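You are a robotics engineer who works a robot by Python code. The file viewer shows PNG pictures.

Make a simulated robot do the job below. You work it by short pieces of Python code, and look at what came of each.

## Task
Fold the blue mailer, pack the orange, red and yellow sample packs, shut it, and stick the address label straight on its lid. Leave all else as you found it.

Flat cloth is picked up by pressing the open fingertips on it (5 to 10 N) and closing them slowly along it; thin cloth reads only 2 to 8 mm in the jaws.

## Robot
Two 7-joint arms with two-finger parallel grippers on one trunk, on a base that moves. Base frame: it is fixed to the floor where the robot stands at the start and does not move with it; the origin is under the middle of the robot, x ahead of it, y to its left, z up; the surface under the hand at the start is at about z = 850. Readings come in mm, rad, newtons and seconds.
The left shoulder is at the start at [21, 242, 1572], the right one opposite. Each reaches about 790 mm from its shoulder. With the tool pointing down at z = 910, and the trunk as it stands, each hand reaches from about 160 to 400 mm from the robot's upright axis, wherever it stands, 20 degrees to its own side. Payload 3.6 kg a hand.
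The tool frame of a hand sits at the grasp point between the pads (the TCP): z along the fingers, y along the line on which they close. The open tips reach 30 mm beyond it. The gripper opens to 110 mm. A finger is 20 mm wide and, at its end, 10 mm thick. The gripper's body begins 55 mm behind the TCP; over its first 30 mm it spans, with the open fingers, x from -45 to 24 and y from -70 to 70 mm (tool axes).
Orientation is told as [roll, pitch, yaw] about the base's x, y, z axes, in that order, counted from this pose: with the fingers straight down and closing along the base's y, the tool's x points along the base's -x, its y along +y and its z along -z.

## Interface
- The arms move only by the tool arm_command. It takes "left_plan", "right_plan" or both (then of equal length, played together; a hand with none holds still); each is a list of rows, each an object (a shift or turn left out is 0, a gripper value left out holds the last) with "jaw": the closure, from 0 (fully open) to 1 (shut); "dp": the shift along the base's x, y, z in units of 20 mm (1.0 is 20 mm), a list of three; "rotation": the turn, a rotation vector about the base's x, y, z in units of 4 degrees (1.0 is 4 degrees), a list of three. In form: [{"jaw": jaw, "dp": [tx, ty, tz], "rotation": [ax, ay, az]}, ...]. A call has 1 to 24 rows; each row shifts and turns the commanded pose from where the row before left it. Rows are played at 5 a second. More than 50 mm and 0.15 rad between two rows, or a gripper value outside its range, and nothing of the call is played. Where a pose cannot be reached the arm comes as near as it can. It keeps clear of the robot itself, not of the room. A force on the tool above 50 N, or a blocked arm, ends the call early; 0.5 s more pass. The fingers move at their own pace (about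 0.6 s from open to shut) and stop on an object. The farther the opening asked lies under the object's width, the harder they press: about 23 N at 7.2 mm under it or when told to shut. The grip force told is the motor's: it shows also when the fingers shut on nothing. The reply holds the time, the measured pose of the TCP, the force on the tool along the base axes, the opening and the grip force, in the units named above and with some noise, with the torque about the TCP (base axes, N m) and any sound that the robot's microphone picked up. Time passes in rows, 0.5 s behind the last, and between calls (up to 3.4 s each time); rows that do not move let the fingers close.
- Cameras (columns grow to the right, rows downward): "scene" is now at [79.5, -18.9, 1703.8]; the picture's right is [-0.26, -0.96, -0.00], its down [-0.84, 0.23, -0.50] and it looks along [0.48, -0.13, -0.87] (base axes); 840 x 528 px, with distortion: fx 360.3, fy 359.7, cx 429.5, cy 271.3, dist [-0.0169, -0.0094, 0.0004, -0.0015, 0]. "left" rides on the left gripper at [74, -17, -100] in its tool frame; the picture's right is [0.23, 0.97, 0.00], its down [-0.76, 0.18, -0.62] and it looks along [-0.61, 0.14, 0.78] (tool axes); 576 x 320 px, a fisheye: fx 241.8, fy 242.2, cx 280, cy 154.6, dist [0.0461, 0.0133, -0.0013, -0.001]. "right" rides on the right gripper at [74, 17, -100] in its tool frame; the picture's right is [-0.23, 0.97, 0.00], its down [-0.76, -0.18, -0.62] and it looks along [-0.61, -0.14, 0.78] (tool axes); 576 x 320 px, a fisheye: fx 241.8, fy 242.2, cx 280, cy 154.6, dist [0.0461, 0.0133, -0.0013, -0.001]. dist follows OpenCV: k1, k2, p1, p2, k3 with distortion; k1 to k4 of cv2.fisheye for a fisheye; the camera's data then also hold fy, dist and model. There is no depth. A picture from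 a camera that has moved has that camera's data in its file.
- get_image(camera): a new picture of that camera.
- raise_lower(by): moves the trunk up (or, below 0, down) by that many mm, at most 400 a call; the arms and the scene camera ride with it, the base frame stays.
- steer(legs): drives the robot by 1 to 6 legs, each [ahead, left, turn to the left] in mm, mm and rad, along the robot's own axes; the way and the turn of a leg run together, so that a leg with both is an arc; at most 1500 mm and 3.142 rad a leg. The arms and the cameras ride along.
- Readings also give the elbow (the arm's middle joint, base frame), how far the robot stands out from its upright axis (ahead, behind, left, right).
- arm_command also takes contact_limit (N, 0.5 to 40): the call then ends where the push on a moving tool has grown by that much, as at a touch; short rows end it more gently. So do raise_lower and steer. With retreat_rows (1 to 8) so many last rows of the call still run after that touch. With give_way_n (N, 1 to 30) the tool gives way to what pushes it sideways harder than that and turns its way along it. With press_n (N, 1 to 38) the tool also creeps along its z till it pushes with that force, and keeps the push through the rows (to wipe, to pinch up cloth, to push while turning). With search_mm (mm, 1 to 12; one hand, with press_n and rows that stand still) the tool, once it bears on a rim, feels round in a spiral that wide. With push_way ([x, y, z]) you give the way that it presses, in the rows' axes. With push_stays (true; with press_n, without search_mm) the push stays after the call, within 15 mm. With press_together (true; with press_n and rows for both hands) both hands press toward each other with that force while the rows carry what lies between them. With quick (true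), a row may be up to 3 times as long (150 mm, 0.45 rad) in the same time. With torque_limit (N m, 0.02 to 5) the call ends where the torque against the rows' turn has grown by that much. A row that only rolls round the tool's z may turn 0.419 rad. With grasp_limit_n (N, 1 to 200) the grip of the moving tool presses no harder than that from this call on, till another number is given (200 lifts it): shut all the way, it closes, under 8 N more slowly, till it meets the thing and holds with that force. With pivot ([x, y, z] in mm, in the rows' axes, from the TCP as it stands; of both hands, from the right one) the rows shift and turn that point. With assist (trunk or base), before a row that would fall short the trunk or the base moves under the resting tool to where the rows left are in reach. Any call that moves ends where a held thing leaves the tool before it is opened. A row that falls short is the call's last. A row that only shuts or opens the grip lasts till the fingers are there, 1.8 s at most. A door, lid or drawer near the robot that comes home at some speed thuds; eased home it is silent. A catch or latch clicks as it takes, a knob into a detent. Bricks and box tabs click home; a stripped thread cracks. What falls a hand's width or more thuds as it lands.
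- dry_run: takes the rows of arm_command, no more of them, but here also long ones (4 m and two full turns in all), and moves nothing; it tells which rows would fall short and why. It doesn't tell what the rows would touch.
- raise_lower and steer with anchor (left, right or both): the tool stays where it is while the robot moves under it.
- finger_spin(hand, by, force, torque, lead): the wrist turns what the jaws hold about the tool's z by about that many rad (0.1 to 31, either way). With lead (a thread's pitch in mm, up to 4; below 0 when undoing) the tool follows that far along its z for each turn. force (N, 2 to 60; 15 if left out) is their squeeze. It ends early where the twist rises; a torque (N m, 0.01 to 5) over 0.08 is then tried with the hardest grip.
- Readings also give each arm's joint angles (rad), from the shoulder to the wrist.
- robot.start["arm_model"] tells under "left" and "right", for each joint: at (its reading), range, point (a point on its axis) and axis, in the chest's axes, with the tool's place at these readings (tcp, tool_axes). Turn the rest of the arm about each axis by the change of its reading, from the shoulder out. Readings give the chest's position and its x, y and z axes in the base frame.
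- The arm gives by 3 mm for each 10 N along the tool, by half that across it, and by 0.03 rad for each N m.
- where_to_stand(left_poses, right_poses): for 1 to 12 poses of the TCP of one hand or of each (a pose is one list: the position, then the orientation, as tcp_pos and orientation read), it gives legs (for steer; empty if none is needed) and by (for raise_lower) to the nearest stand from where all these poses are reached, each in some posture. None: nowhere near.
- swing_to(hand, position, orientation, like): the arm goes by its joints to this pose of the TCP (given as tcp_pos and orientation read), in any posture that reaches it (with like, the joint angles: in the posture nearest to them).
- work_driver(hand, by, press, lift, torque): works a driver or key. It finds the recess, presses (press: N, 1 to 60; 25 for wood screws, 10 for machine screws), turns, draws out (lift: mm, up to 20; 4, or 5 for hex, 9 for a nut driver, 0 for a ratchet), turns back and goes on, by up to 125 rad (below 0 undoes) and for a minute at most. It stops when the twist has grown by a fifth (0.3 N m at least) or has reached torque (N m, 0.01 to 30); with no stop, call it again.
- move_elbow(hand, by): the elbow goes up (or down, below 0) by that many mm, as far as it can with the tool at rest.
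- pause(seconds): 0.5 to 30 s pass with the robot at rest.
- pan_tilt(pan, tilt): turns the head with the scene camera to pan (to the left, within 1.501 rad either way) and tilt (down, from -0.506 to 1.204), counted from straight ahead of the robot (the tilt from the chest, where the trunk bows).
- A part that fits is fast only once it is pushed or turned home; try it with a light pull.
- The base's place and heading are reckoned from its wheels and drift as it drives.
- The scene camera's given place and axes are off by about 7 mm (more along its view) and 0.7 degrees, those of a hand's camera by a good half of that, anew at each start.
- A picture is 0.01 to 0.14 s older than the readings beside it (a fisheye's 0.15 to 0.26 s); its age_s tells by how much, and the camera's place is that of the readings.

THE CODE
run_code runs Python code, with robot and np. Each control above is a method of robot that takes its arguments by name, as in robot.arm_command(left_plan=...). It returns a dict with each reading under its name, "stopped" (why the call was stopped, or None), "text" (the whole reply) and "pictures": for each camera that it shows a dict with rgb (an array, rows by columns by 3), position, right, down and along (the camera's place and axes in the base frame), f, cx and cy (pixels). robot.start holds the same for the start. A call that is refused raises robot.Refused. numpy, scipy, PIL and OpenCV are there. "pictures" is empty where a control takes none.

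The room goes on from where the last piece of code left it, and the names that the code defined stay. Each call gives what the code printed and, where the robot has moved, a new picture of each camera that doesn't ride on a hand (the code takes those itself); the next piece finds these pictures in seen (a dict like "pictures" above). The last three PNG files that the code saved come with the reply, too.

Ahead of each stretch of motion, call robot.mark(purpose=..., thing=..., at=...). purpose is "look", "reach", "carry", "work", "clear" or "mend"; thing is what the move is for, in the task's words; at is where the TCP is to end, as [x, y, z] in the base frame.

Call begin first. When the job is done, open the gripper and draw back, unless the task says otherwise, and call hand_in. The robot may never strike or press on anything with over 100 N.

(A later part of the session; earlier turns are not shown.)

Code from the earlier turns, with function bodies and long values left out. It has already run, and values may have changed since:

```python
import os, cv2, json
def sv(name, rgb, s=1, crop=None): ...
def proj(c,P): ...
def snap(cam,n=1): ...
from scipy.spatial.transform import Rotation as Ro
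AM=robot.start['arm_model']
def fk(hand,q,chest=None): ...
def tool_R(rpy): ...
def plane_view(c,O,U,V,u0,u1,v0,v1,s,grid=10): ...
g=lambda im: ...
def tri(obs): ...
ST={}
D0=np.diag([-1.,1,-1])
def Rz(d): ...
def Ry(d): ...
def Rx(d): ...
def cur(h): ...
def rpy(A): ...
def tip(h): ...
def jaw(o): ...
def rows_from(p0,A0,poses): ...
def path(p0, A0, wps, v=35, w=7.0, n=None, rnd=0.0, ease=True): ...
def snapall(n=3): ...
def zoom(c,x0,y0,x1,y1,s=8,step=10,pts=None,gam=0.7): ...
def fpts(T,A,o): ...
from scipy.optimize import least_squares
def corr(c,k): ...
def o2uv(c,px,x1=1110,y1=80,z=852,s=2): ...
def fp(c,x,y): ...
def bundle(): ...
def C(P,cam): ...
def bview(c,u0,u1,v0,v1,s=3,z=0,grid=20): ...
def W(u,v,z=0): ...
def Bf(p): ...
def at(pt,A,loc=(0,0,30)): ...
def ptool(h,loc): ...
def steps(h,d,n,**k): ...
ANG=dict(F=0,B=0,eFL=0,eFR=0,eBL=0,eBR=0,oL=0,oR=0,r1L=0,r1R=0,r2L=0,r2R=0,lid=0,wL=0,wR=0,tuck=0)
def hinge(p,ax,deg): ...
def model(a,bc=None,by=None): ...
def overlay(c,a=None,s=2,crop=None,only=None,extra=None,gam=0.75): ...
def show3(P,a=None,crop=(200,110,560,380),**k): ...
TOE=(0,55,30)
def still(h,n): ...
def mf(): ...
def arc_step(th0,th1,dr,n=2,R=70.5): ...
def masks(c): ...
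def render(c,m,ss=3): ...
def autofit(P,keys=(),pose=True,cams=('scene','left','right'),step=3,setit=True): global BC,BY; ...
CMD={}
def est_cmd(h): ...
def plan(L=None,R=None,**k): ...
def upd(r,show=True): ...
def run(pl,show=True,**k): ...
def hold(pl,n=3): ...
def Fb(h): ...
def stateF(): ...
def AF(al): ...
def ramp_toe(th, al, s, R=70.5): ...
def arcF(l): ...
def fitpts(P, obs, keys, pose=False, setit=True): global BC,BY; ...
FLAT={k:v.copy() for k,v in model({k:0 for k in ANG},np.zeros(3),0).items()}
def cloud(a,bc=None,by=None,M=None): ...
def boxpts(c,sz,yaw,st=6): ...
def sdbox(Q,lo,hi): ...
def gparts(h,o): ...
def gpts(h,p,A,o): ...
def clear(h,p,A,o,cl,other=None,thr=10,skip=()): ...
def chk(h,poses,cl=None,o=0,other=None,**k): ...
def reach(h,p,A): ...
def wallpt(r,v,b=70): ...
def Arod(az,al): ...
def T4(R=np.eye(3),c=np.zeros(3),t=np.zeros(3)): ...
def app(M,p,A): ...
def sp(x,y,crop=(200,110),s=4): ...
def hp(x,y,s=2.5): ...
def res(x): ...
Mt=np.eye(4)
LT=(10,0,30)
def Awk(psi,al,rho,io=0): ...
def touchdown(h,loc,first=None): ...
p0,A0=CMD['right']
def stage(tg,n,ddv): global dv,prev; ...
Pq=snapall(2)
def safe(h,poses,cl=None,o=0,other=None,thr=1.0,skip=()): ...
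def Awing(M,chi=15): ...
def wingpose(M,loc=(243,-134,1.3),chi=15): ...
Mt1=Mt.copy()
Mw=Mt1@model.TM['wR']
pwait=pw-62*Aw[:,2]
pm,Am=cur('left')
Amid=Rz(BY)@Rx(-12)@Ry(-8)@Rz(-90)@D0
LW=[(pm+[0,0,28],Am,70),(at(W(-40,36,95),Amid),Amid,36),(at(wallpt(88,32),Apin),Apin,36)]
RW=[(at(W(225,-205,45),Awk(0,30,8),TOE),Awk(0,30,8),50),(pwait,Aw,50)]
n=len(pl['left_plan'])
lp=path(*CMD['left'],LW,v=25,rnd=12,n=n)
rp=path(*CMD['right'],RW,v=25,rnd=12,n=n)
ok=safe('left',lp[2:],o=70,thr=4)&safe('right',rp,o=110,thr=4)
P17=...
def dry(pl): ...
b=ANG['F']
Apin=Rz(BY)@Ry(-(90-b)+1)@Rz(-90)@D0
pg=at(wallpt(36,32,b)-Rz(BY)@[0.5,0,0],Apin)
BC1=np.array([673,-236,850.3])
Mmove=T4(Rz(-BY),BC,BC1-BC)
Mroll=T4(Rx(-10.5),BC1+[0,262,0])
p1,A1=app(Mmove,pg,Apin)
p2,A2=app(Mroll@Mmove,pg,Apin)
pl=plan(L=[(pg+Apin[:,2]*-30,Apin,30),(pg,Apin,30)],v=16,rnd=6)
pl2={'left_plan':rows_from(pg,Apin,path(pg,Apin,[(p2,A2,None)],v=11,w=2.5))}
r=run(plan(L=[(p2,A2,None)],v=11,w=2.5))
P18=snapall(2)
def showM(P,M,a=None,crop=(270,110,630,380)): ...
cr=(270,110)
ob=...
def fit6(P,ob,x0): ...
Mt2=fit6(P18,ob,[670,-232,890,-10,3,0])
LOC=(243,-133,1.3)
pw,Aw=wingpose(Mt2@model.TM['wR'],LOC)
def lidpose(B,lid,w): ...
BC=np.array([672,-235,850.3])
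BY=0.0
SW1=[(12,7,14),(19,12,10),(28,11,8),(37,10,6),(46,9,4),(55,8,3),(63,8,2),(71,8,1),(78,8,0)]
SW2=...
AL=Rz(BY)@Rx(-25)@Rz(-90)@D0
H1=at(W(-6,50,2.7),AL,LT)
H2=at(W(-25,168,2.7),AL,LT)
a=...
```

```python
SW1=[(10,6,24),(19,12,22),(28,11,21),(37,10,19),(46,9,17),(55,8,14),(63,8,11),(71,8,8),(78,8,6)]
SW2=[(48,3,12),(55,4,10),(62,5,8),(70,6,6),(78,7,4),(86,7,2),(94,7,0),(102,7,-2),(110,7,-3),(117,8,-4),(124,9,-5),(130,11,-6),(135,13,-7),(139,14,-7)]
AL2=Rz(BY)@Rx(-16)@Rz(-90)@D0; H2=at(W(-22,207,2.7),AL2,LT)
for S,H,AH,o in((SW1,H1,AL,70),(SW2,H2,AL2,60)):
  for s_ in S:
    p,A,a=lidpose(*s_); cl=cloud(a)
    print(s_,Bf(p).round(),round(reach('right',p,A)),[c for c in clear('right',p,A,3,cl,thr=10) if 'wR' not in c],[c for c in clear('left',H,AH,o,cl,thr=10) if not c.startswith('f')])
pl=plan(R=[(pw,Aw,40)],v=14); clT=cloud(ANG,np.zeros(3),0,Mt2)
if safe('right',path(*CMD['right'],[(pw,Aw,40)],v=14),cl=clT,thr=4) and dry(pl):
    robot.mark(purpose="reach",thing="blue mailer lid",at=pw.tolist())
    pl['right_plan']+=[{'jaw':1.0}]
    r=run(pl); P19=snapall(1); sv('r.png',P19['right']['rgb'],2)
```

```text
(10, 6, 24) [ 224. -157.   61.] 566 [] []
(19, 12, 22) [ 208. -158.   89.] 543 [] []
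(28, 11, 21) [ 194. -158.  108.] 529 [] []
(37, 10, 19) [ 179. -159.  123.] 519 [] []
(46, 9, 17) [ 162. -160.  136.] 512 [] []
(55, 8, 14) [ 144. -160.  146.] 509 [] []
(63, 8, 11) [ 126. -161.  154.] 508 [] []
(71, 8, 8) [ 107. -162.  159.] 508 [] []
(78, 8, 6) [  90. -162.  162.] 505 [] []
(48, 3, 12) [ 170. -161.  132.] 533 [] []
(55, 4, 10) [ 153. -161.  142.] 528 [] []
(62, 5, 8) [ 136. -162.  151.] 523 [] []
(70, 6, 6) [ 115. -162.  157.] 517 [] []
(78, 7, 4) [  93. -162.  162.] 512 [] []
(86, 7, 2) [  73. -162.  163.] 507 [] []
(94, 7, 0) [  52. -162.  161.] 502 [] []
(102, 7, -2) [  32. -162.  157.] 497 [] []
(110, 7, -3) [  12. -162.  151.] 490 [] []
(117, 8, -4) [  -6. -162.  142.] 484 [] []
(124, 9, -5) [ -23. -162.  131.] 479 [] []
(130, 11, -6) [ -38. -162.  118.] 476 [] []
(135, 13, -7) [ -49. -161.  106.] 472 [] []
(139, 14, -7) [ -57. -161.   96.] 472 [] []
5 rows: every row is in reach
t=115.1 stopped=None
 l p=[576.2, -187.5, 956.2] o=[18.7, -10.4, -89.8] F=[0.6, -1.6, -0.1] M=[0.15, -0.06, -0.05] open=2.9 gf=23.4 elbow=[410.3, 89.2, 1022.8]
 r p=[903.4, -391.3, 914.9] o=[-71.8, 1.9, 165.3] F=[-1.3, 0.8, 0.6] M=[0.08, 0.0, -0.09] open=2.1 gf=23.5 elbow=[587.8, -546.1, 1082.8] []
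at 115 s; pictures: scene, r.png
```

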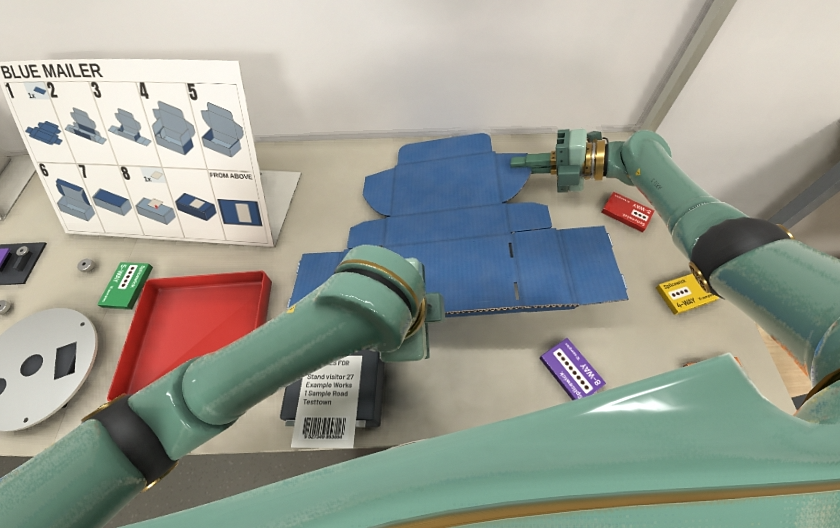

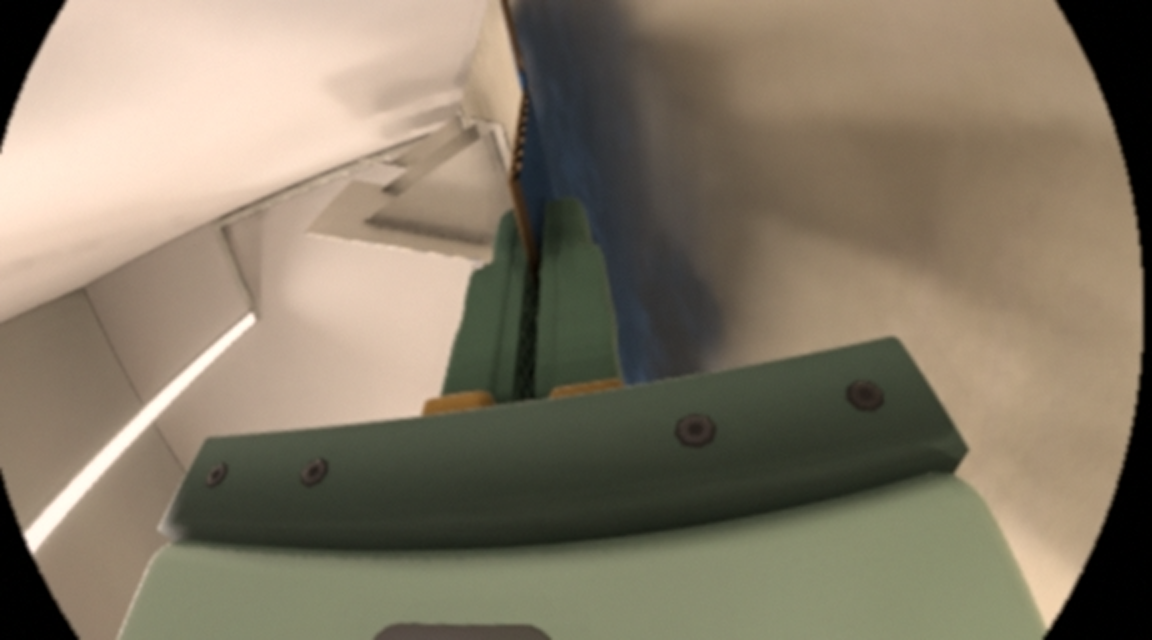

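```python
def Tp(p,A): M=np.eye(4); M[:3,:3]=A; M[:3,3]=p; return M
a=dict(ANG); a['wR']=8; model(a,np.zeros(3),0); Mw=Mt2@model.TM['wR']
pm,Am=cur('right'); G=np.linalg.inv(Mw)@Tp((pm+CMD['right'][0])/2,Aw)
def lidpose(B,lid,w):
    a=dict(ANG); a.update(B=B,lid=lid,wR=w); model(a); T=model.TM['wR']@G; return T[:3,3],T[:3,:3],a
p,A,a=lidpose(10,5,22)
pl=plan(L=[(p1+[0,0,0.5],A1,None)],R=[(p,A,None)],v=10,w=3.5); assert dry(pl)
robot.mark(purpose="carry",thing="blue mailer",at=p1.tolist())
r=run(pl); assert not r['bad']
Amid=Rz(BY)@Rx(-12)@Ry(-6)@Rz(-90)@D0
p0,A0=CMD['left']
LW=[(p0-50*A0[:,2],A0,26),(at(W(-55,45,92),Amid),Amid,26),(at(W(-10,50,62),AL,LT),AL,70),(at(W(-6,50,30),AL,LT),AL,70),(at(W(-6,50,3),AL,LT),AL,70)]
pl=plan(L=LW,v=20,rnd=10); assert dry(pl)
robot.mark(purpose="reach",thing="blue mailer",at=LW[-1][0].tolist())
r=run({'left_plan':[{'jaw':jaw(26)}]+pl['left_plan']}); assert not r['bad']
r=run(steps('left',[0,0,0],5),press_n=30,push_way=[0,0,-1],push_stays=True)
P20=snapall(2); ANG.update(a); autofit(P20,cams=('scene','left')); show3(P20,crop=(270,90,630,360))
```

```text
7 rows: right hand would fall short: row 6 (row 6: joint 7 at its end (1 is at the shoulder); short by 2.0 mm and 0.052 rad; another posture of the arm reaches the last pose; with assist the robot looks for a place from which the rows are in reach)
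Traceback (most recent call last):
  File "code54", line 8, in <module>
    pl=plan(L=[(p1+[0,0,0.5],A1,None)],R=[(p,A,None)],v=10,w=3.5); assert dry(pl)
                                                                          ~~~^^^^
AssertionError
at 115 s; pictures: scene
```

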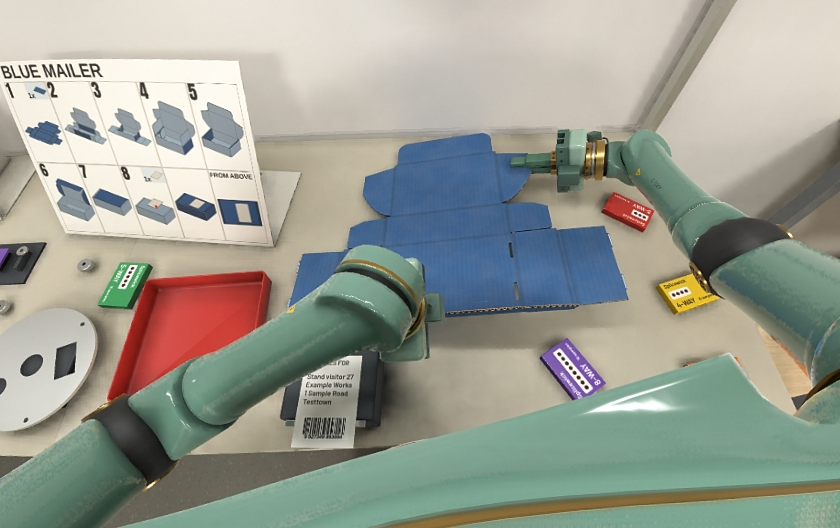

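```python
def chest(): return np.array(ST['chest position'],float),np.array(ST['chest axes'],float).T
def ik(h,p,A,q0,w=0.02,lim=True):
    ch=chest(); rg=np.array(AM[h]['range']); q0=np.array(q0,float)
    def res(q):
        t,B,_=fk(h,q,ch); return np.r_[(t-p)/100,Ro.from_matrix(B@A.T).as_rotvec(),w*(q-q0)]
    s=least_squares(res,np.clip(q0,rg[:,0]+1e-3,rg[:,1]-1e-3) if lim else q0,bounds=(rg[:,0],rg[:,1]) if lim else (-np.inf,np.inf)); return s.x,np.linalg.norm(s.fun[:3])*100,np.degrees(np.linalg.norm(s.fun[3:6]))
def iktrack(h,poses,q0=None,lim=False,pr=True):
    q=np.array(ST[h+'_joint angles']) if q0 is None else q0; out=[]
    for p,A,*_ in poses:
        q,e,er=ik(h,p,A,q,lim=lim); out.append(q)
        if pr: print(q.round(2),round(e,1),round(er,1),fk(h,q,chest())[2][3].round())
    return out
print(ST['right_joint angles'],AM['right']['range'])
S=[(10,5,22),(28,11,21),(46,9,17),(63,8,11),(78,8,6),(94,7,0),(110,7,-3),(124,9,-5),(139,14,-7)]
print('same'); iktrack('right',[lidpose(*s_) for s_ in S])
q=np.array(ST['right_joint angles']); q[6]+=np.pi
print('flipped'); iktrack('right',[(p,A@Rz(180)) for p,A,a in [lidpose(*s_) for s_ in S]],q)
```

```text
[0.695, 0.56, -0.33, 0.661, 2.429, -1.471, -2.962] [[-1.15192, 2.96706], [-0.40143, 2.56563], [-2.56563, 2.56563], [0.03491, 2.51327], [-2.86234, 2.86234], [-2.86234, 2.86234], [-3.00197, 3.00197]]
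same
[ 0.55  0.55 -0.22  0.81  2.36 -1.33 -3.3 ] 0.0 0.0 [ 559. -554. 1059.]
[ 0.3   0.53  0.01  1.19  2.37 -1.26 -3.6 ] 0.0 0.0 [ 502. -568. 1029.]
[ 0.21  0.47  0.14  1.3   2.48 -1.38 -3.82] 0.0 0.0 [ 476. -563. 1015.]
[ 0.17  0.44  0.2   1.31  2.66 -1.61 -4.  ] 0.0 0.0 [ 464. -557. 1009.]
[ 0.14  0.42  0.23  1.33  2.8  -1.82 -4.14] 0.0 0.0 [ 456. -557. 1006.]
[ 0.12  0.44  0.21  1.35  2.92 -2.04 -4.27] 0.0 0.0 [ 451. -562. 1007.]
[ 0.06  0.42  0.24  1.42  2.97 -2.2  -4.43] 0.0 0.0 [ 432. -563. 1003.]
[-0.01  0.39  0.28  1.49  2.96 -2.35 -4.61] 0.0 0.0 [ 411. -559.  998.]
[-0.07  0.31  0.35  1.53  2.91 -2.53 -4.85] 0.0 0.0 [ 388. -544.  990.]
flipped
[ 0.55  0.55 -0.22  0.81  2.36 -1.33 -0.16] 0.0 0.0 [ 559. -554. 1059.]
[ 0.3   0.53  0.01  1.19  2.37 -1.26 -0.46] 0.0 0.0 [ 502. -568. 1029.]
[ 0.21  0.47  0.14  1.3   2.48 -1.38 -0.67] 0.0 0.0 [ 476. -563. 1015.]
[ 0.17  0.44  0.2   1.31  2.66 -1.61 -0.86] 0.0 0.0 [ 464. -557. 1009.]
[ 0.15  0.42  0.23  1.33  2.8  -1.82 -1.  ] 0.0 0.0 [ 456. -556. 1006.]
[ 0.12  0.44  0.21  1.35  2.92 -2.04 -1.13] 0.0 0.0 [ 451. -562. 1007.]
[ 0.06  0.42  0.24  1.42  2.97 -2.2  -1.29] 0.0 0.0 [ 432. -563. 1003.]
[-0.01  0.39  0.28  1.49  2.96 -2.35 -1.47] 0.0 0.0 [ 411. -559.  998.]
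[-0.07  0.31  0.35  1.53  2.91 -2.53 -1.7 ] 0.0 0.0 [ 388. -544.  990.]
at 115 s; pictures: none, as the robot has not moved
```

```python
Aw0=CMD['right'][1]
WQ=FLAT['wR'][:,:2].astype(np.float32)
def fsurf(o,sg=1):
    P=np.vstack([boxpts([0,o/2+5,15],[20,10,30],0,2.5),boxpts([0,o/2+8,-15],[20,16,30],0,2.5)]); P[:,1]*=sg; return P
def rodpose(B,lid,w,o,A,pt=(243,-133)):
    a=dict(ANG); a.update(B=B,lid=lid,wR=w); model(a); M=model.TM['wR']
    p=at((M@[pt[0],pt[1],0,1])[:3],A,(0,o/2+5,30)); Q=(fsurf(o)@A.T+p-M[:3,3])@M[:3,:3]
    ins=np.array([cv2.pointPolygonTest(WQ,(float(x),float(y)),False)>=0 for x,y in Q[:,:2]])
    return p-M[:3,2]*Q[ins,2].max(),A,o,a
SW1=[(10,6,11,11),(17,11,12,20),(25,11,11,34),(34,10,10,50),(43,9,9,64),(52,8,8,70),(61,8,7,70),(70,8,7,70),(78,8,7,70)]
SW2=[(40,2,2,70),(50,4,3,70),(60,5,4,70),(70,6,5,70),(80,7,5,70),(90,7,5,70),(100,7,5,70),(110,7,5,70),(119,8,5,70),(127,10,6,70),(134,12,7,70),(139,14,7,70)]
Aw1=Rz(4)@Rx(-4)@Aw0
allp=[]
for S,H,AH,o in((SW1,H1,AL,70),(SW2,H2,AL2,60)):
  for s_ in S:
    p,A,oo,a=rodpose(*s_,Aw0); cl=cloud(a); allp.append((p,A,oo))
    print(s_,Bf(p).round(),round(reach('right',p,A)),[c for c in clear('right',p,A,oo,cl,thr=8)],[c for c in clear('left',H,AH,o,cl,thr=10) if not c.startswith('f')])
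dry({'right_plan':rows_from(*CMD['right'],allp)})
```

```text
(10, 6, 11, 11) [ 234. -160.   51.] 597 ['f+/wR 3', 'f-/wR -1', 't+/wR 1', 't-/wR 3', 'body/table 7'] []
(17, 11, 12, 20) [ 227. -159.   82.] 574 ['f+/wR 3', 'f-/wR 1', 't+/wR 1', 't-/wR 5'] []
(25, 11, 11, 34) [ 219. -157.  109.] 554 ['f+/wR 3', 'f-/wR 6', 't+/wR 1'] []
(34, 10, 10, 50) [ 208. -154.  137.] 531 ['f+/wR 3', 't+/wR 1'] []
(43, 9, 9, 64) [ 194. -152.  162.] 507 ['f+/wR 3', 't+/wR 1'] []
(52, 8, 8, 70) [ 176. -151.  182.] 483 ['f+/wR 3', 't+/wR 1'] []
(61, 8, 7, 70) [ 154. -150.  197.] 458 ['f+/wR 4', 't+/wR 1'] []
(70, 8, 7, 70) [ 129. -150.  209.] 431 ['f+/wR 3', 't+/wR 1'] []
(78, 8, 7, 70) [ 104. -150.  216.] 406 ['f-/tuck 7', 'f+/wR 3', 't+/wR 1'] []
(40, 2, 2, 70) [ 212. -149.  142.] 531 ['f+/wR 5', 't+/wR 1'] []
(50, 4, 3, 70) [ 191. -149.  169.] 501 ['f+/wR 5', 't+/wR 1'] []
(60, 5, 4, 70) [ 165. -150.  190.] 470 ['f+/wR 4', 't+/wR 1'] []
(70, 6, 5, 70) [ 135. -150.  207.] 437 ['f-/tuck 8', 'f+/wR 4', 't+/wR 1'] []
(80, 7, 5, 70) [ 102. -150.  216.] 404 ['f+/wR 3', 't+/wR 1'] []
(90, 7, 5, 70) [  71. -149.  219.] 376 ['f+/wR 3', 't+/wR 1'] []
(100, 7, 5, 70) [  41. -149.  217.] 352 ['f+/wR 3', 't+/wR 1'] []
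(110, 7, 5, 70) [  12. -149.  209.] 332 ['f+/wR 4', 't+/wR 1'] []
(119, 8, 5, 70) [ -15. -149.  197.] 318 ['f+/wR 3', 't+/wR 2'] []
(127, 10, 6, 70) [ -39. -149.  180.] 311 ['f+/wR 2', 't+/wR 2'] []
(134, 12, 7, 70) [ -57. -149.  162.] 311 ['f+/wR 3', 't+/wR 4'] []
(139, 14, 7, 70) [ -69. -149.  147.] 315 ['f+/wR 3', 't+/wR 5'] []
21 rows: every row is in reach
at 115 s; pictures: scene
```

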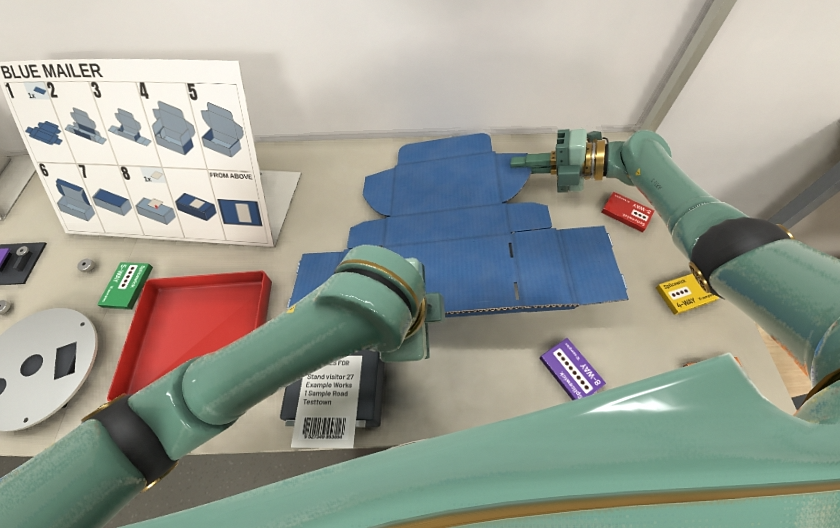

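```python
p,A,oo,a=rodpose(12,7,11,12,Aw0); print(Bf(p),Bf(CMD['right'][0]))
pl=plan(L=[(p1+[0,0,0.5],A1,None)],R=[(p,A,12)],v=10,w=3.5); assert dry(pl)
robot.mark(purpose="carry",thing="blue mailer",at=p1.tolist())
r=run(pl); assert not r['bad']
Amid=Rz(BY)@Rx(-12)@Ry(-6)@Rz(-90)@D0
p0,A0=CMD['left']
LW=[(p0-50*A0[:,2],A0,26),(at(W(-55,45,92),Amid),Amid,26),(at(W(-10,50,62),AL,LT),AL,70),(at(W(-6,50,30),AL,LT),AL,70),(at(W(-6,50,3),AL,LT),AL,70)]
pl=plan(L=LW,v=20,rnd=10); assert dry(pl)
robot.mark(purpose="reach",thing="blue mailer",at=LW[-1][0].tolist())
r=run({'left_plan':[{'jaw':jaw(26)}]+pl['left_plan']}); assert not r['bad']
r=run(steps('left',[0,0,0],5),press_n=30,push_way=[0,0,-1],push_stays=True)
P20=snapall(2); ANG.update(a); show3(P20,crop=(270,90,630,360))
```

```text
[ 232.78045576 -159.75716672   57.97735566] [ 231.4 -156.3   64.6]
6 rows: every row is in reach
t=117.2 stopped=None
 l p=[577.1, -204.2, 915.1] o=[19.1, 0.3, -89.6] F=[0.7, -0.6, 3.9] M=[0.19, -0.17, 0.29] open=2.9 gf=23.8 elbow=[417.1, 54.2, 1019.7]
 r p=[905.8, -394.5, 909.0] o=[-72.1, 1.7, 165.3] F=[-0.9, -1.2, 0.0] M=[0.03, -0.05, 0.01] open=12.3 gf=0.9 elbow=[593.8, -529.8, 1080.9] []
13 rows: every row is in reach
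t=121.7 stopped=None
 l p=[666.5, -183.0, 886.2] o=[0.1, -25.0, -90.2] F=[0.4, 1.5, 6.6] M=[-0.03, 0.03, -0.02] open=70.2 gf=1.0 elbow=[419.6, 38.6, 1019.7]
 r p=[906.8, -393.7, 907.7] o=[-72.0, 1.7, 165.3] F=[-0.7, -0.1, -0.4] M=[0.03, -0.02, 0.05] open=12.3 gf=1.1 elbow=[595.6, -533.8, 1084.9] []
t=122.8 stopped=None
 l p=[667.4, -181.8, 883.8] o=[0.1, -25.4, -90.0] F=[0.48, 2.79, 23.11] M=[0.01, 0.28, 0.08] open=69.9 gf=0.1 elbow=[419.6, 38.6, 1019.7]
 r p=[905.2, -393.9, 910.6] o=[-72.1, 1.7, 165.4] F=[0.73, -0.03, 0.03] M=[0.0, -0.05, 0.03] open=12.4 gf=1.6 elbow=[595.6, -533.8, 1084.9] []
at 123 s; pictures: scene, s.png, l.png, r.png
```

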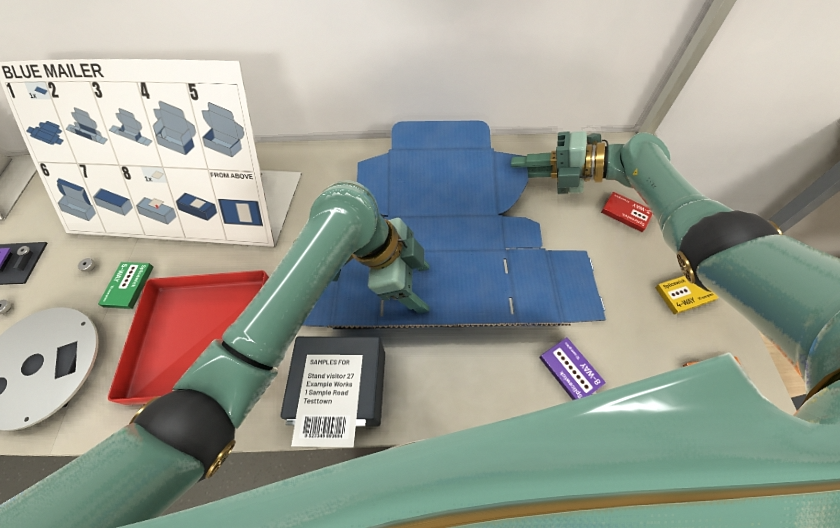

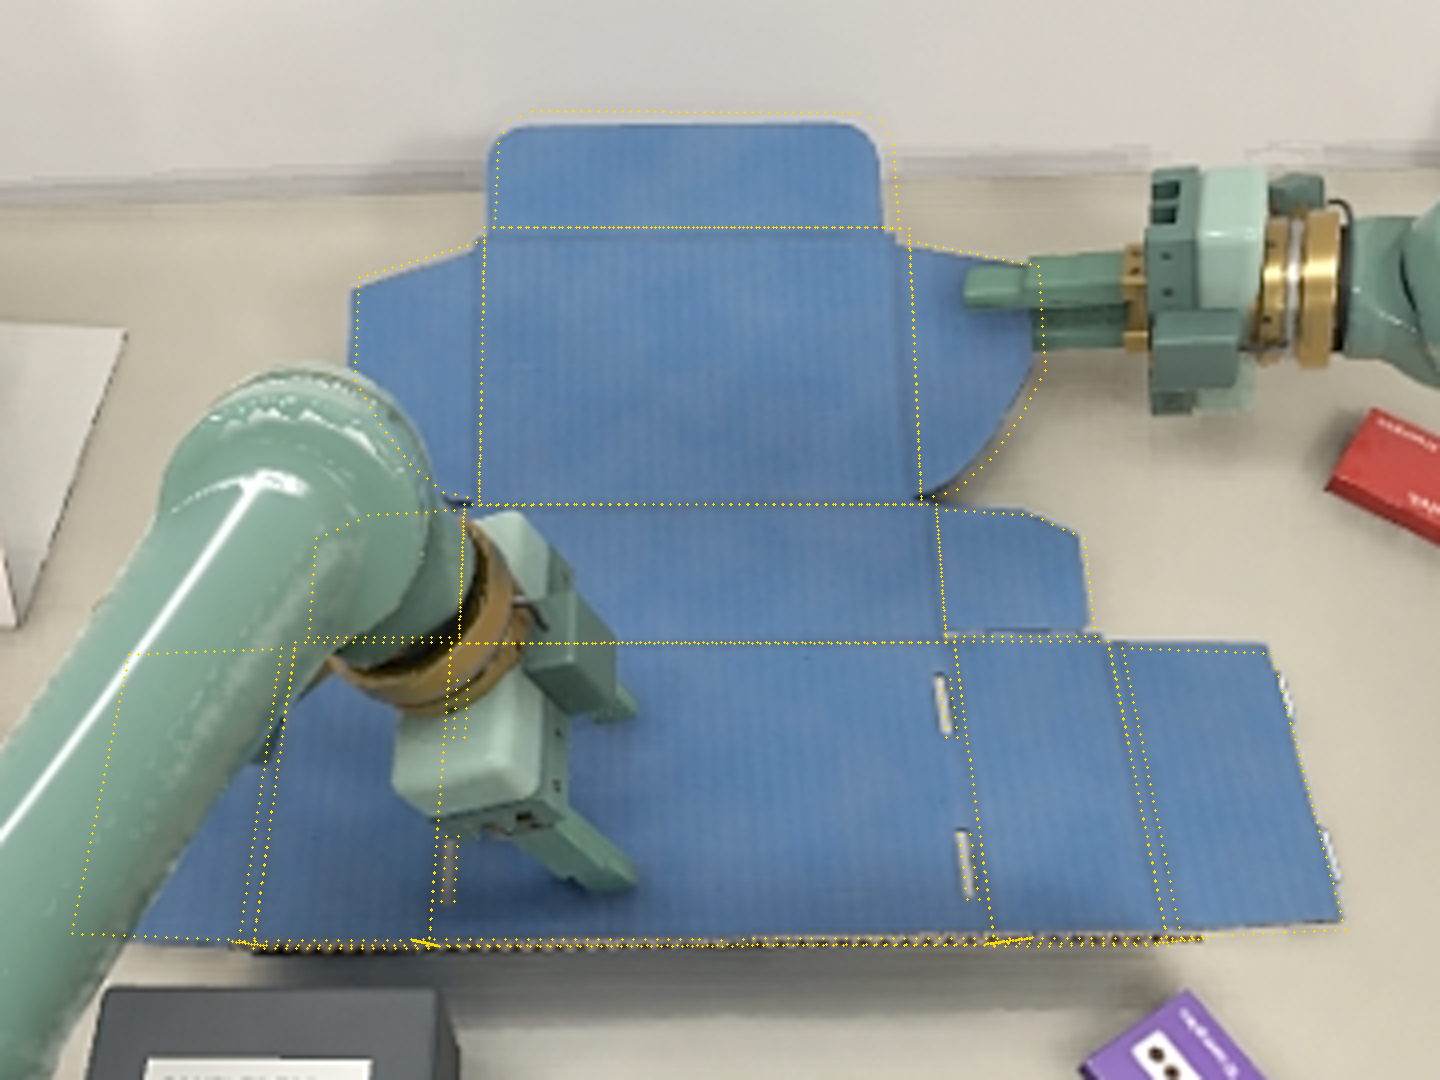

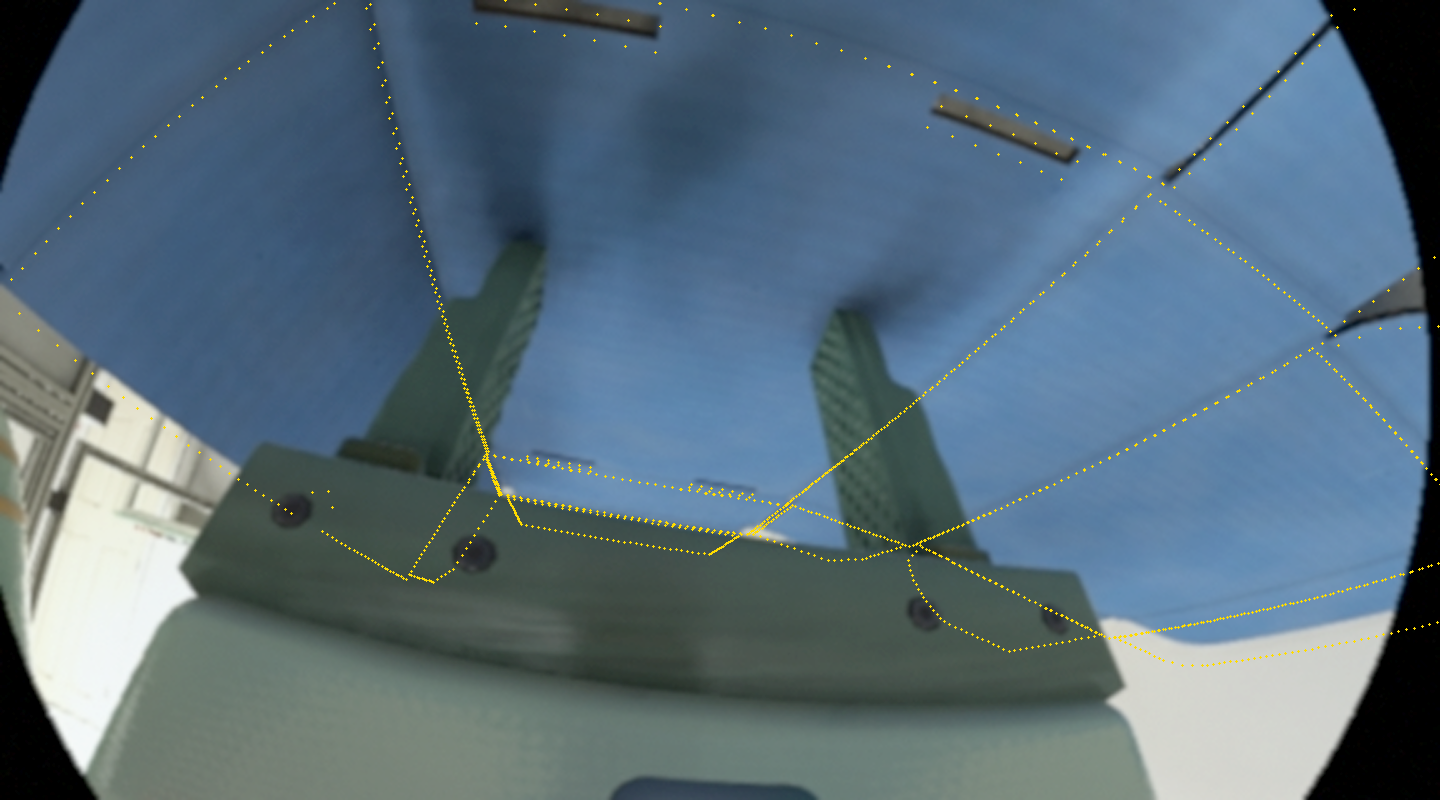

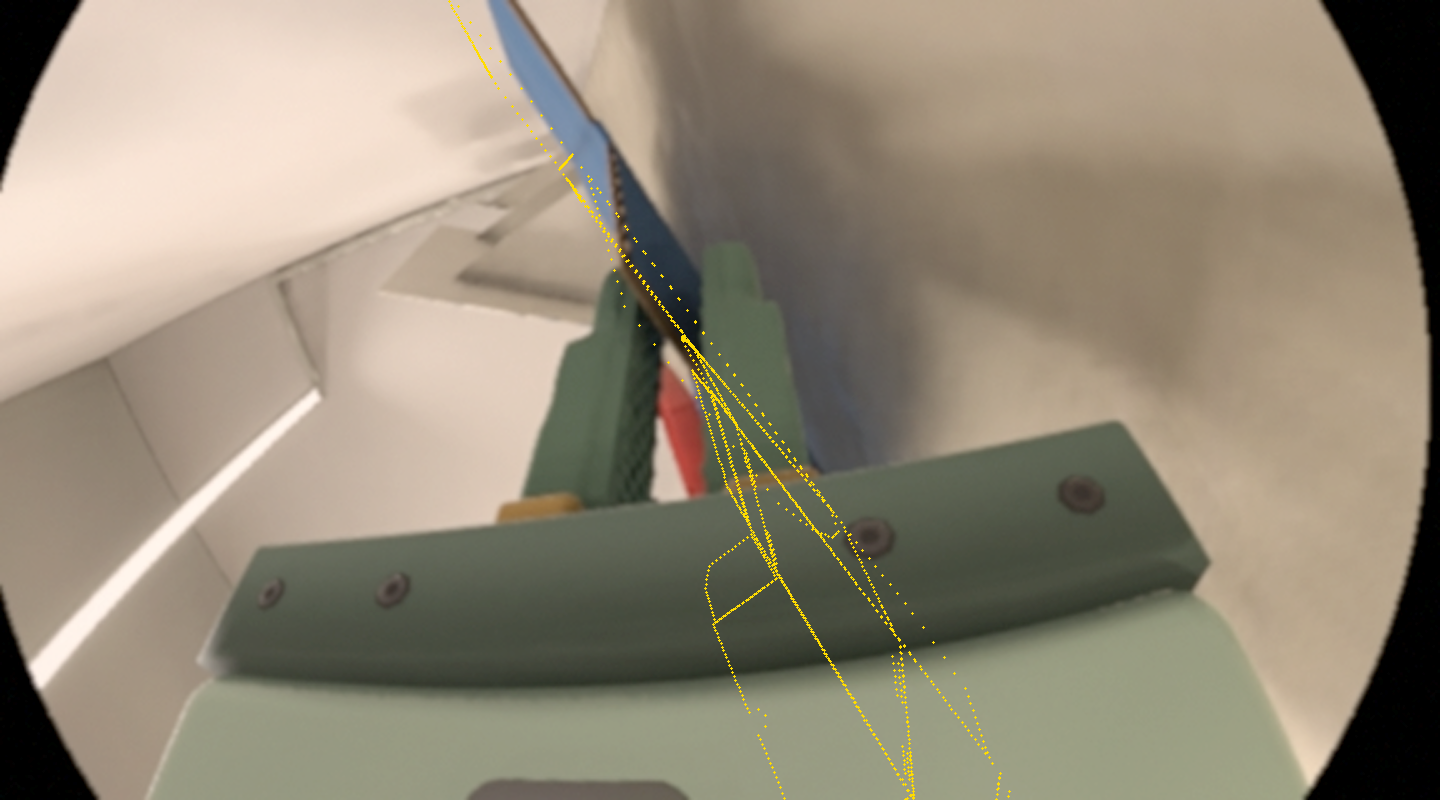

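```python
import inspect
print(ANG, BC, BY)
P=snapall(3)
show3(P)
```

```text
{'F': np.float64(70.32273068694636), 'B': 12, 'eFL': 0, 'eFR': 0, 'eBL': 0, 'eBR': 0, 'oL': 0, 'oR': 0, 'r1L': 0, 'r1R': 0, 'r2L': 0, 'r2R': 0, 'lid': 7, 'wL': 0, 'wR': 11, 'tuck': 0} [ 672.  -235.   850.3] 0.0
at 123 s; pictures: s.png, l.png, r.png
```

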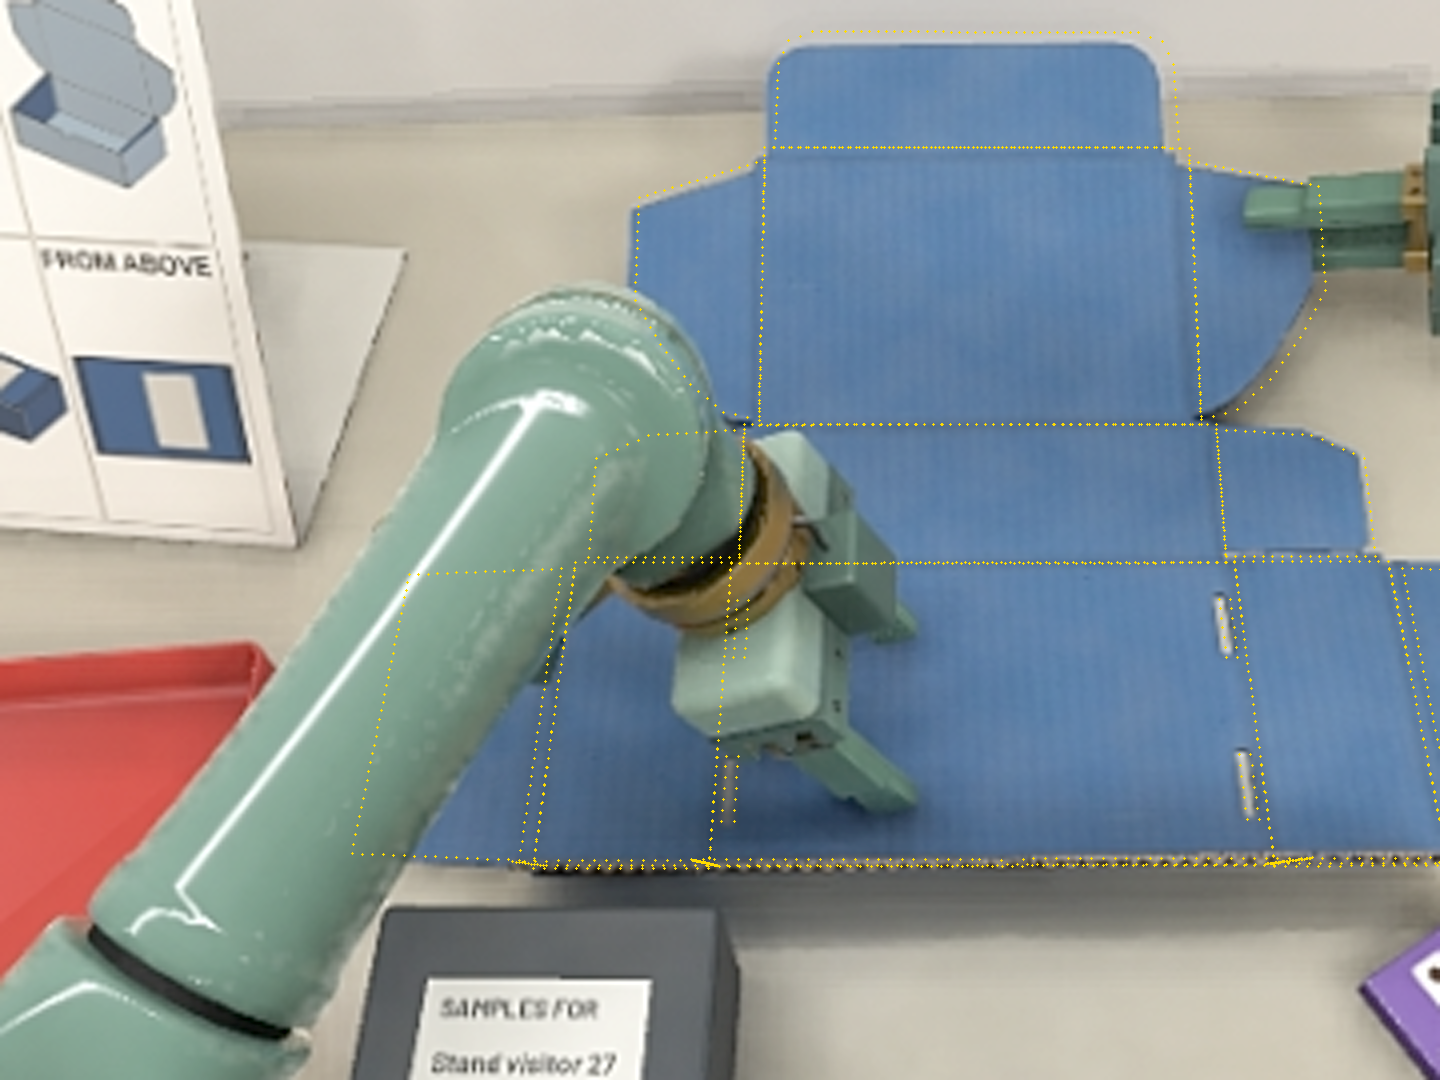

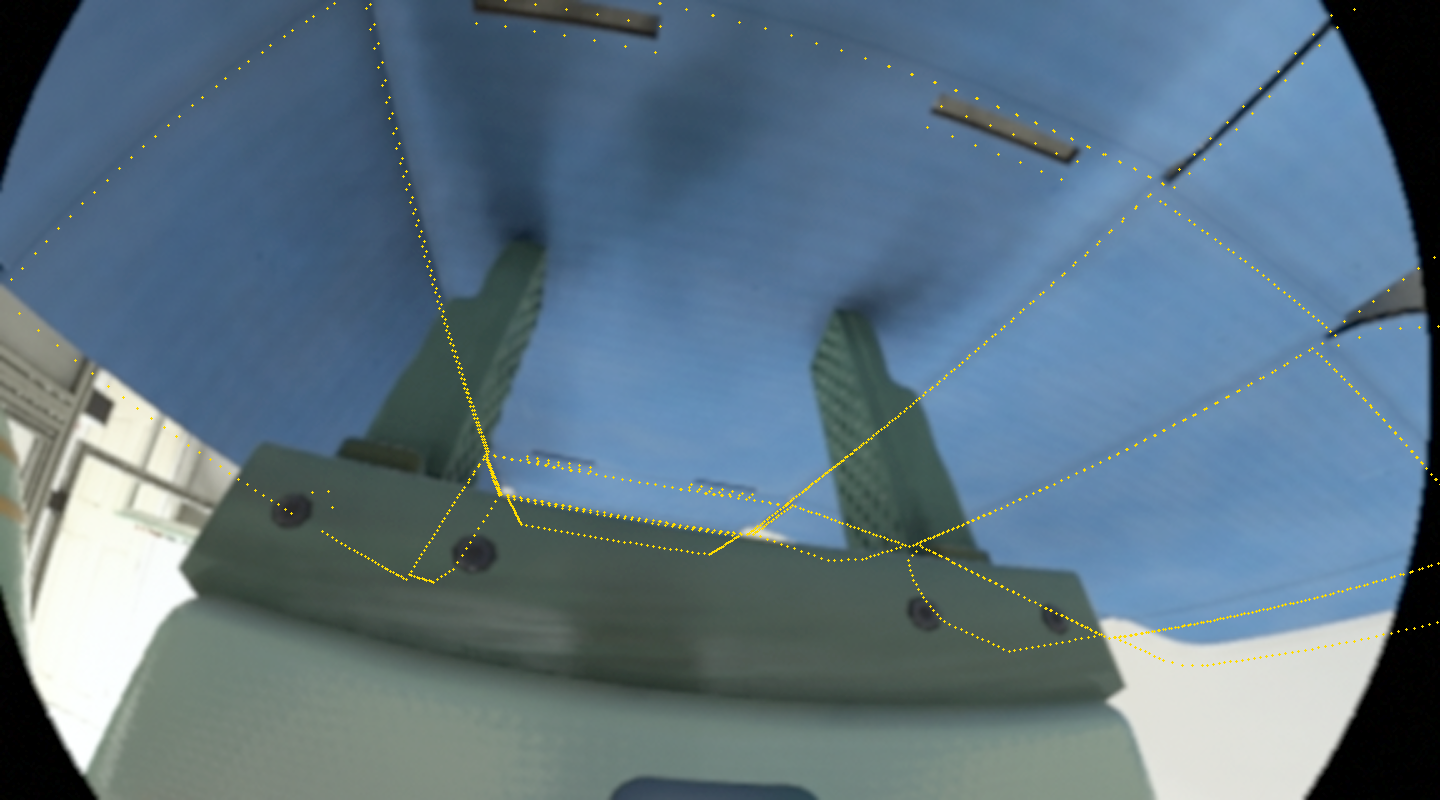

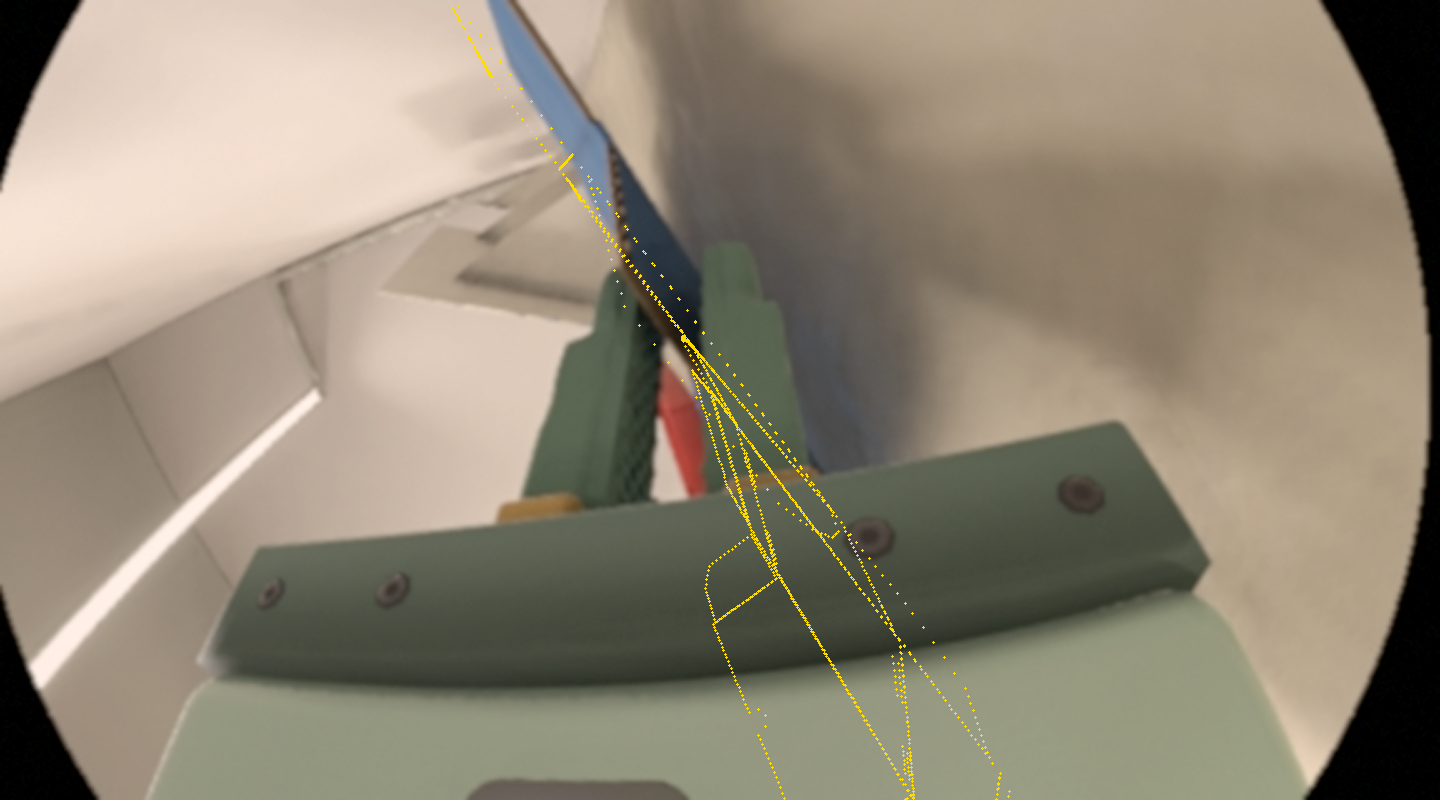

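```python
SW1=[(17,11,12,20),(25,11,11,34),(34,10,10,50),(43,9,9,64),(52,8,8,64),(61,8,7,64),(70,8,7,64),(78,8,7,64)]
rp=[rodpose(B,l,w,o,Aw0,pt=(243,-135)) for B,l,w,o in SW1]
poses=[r[:3] for r in rp]
print([p[0].round() .tolist() for p in poses])
oth=('left',)+cur('left')+(70,)
print(safe('right',poses,[cloud(r[3]) for r in rp],other=oth,thr=1,skip=(('f+','wR'),('t+','wR'))))
print(safe('left',[(cur('left')[0],cur('left')[1],70)]*len(rp),[cloud(r[3]) for r in rp],thr=1,skip=(('f+','base'),('f-','base'))))
pl=plan(R=poses,v=25)
ok=dry(pl)
```

```text
[[899.0, -396.0, 933.0], [891.0, -394.0, 960.0], [879.0, -391.0, 988.0], [865.0, -389.0, 1013.0], [847.0, -389.0, 1029.0], [826.0, -388.0, 1044.0], [800.0, -388.0, 1056.0], [776.0, -388.0, 1063.0]]
True
True
10 rows: every row is in reach
at 123 s; pictures: scene
```

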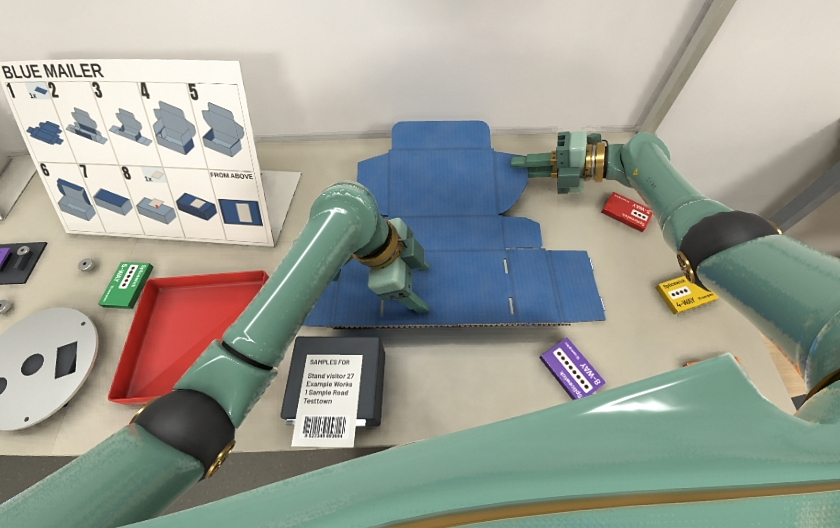

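```python
robot.mark(purpose="work",thing="blue mailer back wall",at=poses[-1][0].round().tolist())
pl=plan(R=poses[:4],v=22)
if dry(pl):
    r=run(pl)
    P=snapall(3); ANG.update(B=43,lid=9,wR=9); show3(P)
```

```text
6 rows: every row is in reach
t=124.5 stopped=None
 l p=[667.4, -181.9, 883.8] o=[0.1, -25.3, -90.0] F=[-1.9, 4.3, 30.8] M=[0.0, 0.28, 0.09] open=69.9 gf=0.0 elbow=[419.6, 38.6, 1019.7]
 r p=[864.2, -388.8, 1013.3] o=[-71.4, 1.7, 165.1] F=[0.8, -2.1, -2.4] M=[-0.14, -0.06, 0.0] open=64.9 gf=1.3 elbow=[532.7, -611.8, 1073.9] []
at 124 s; pictures: scene, s.png, l.png, r.png
```

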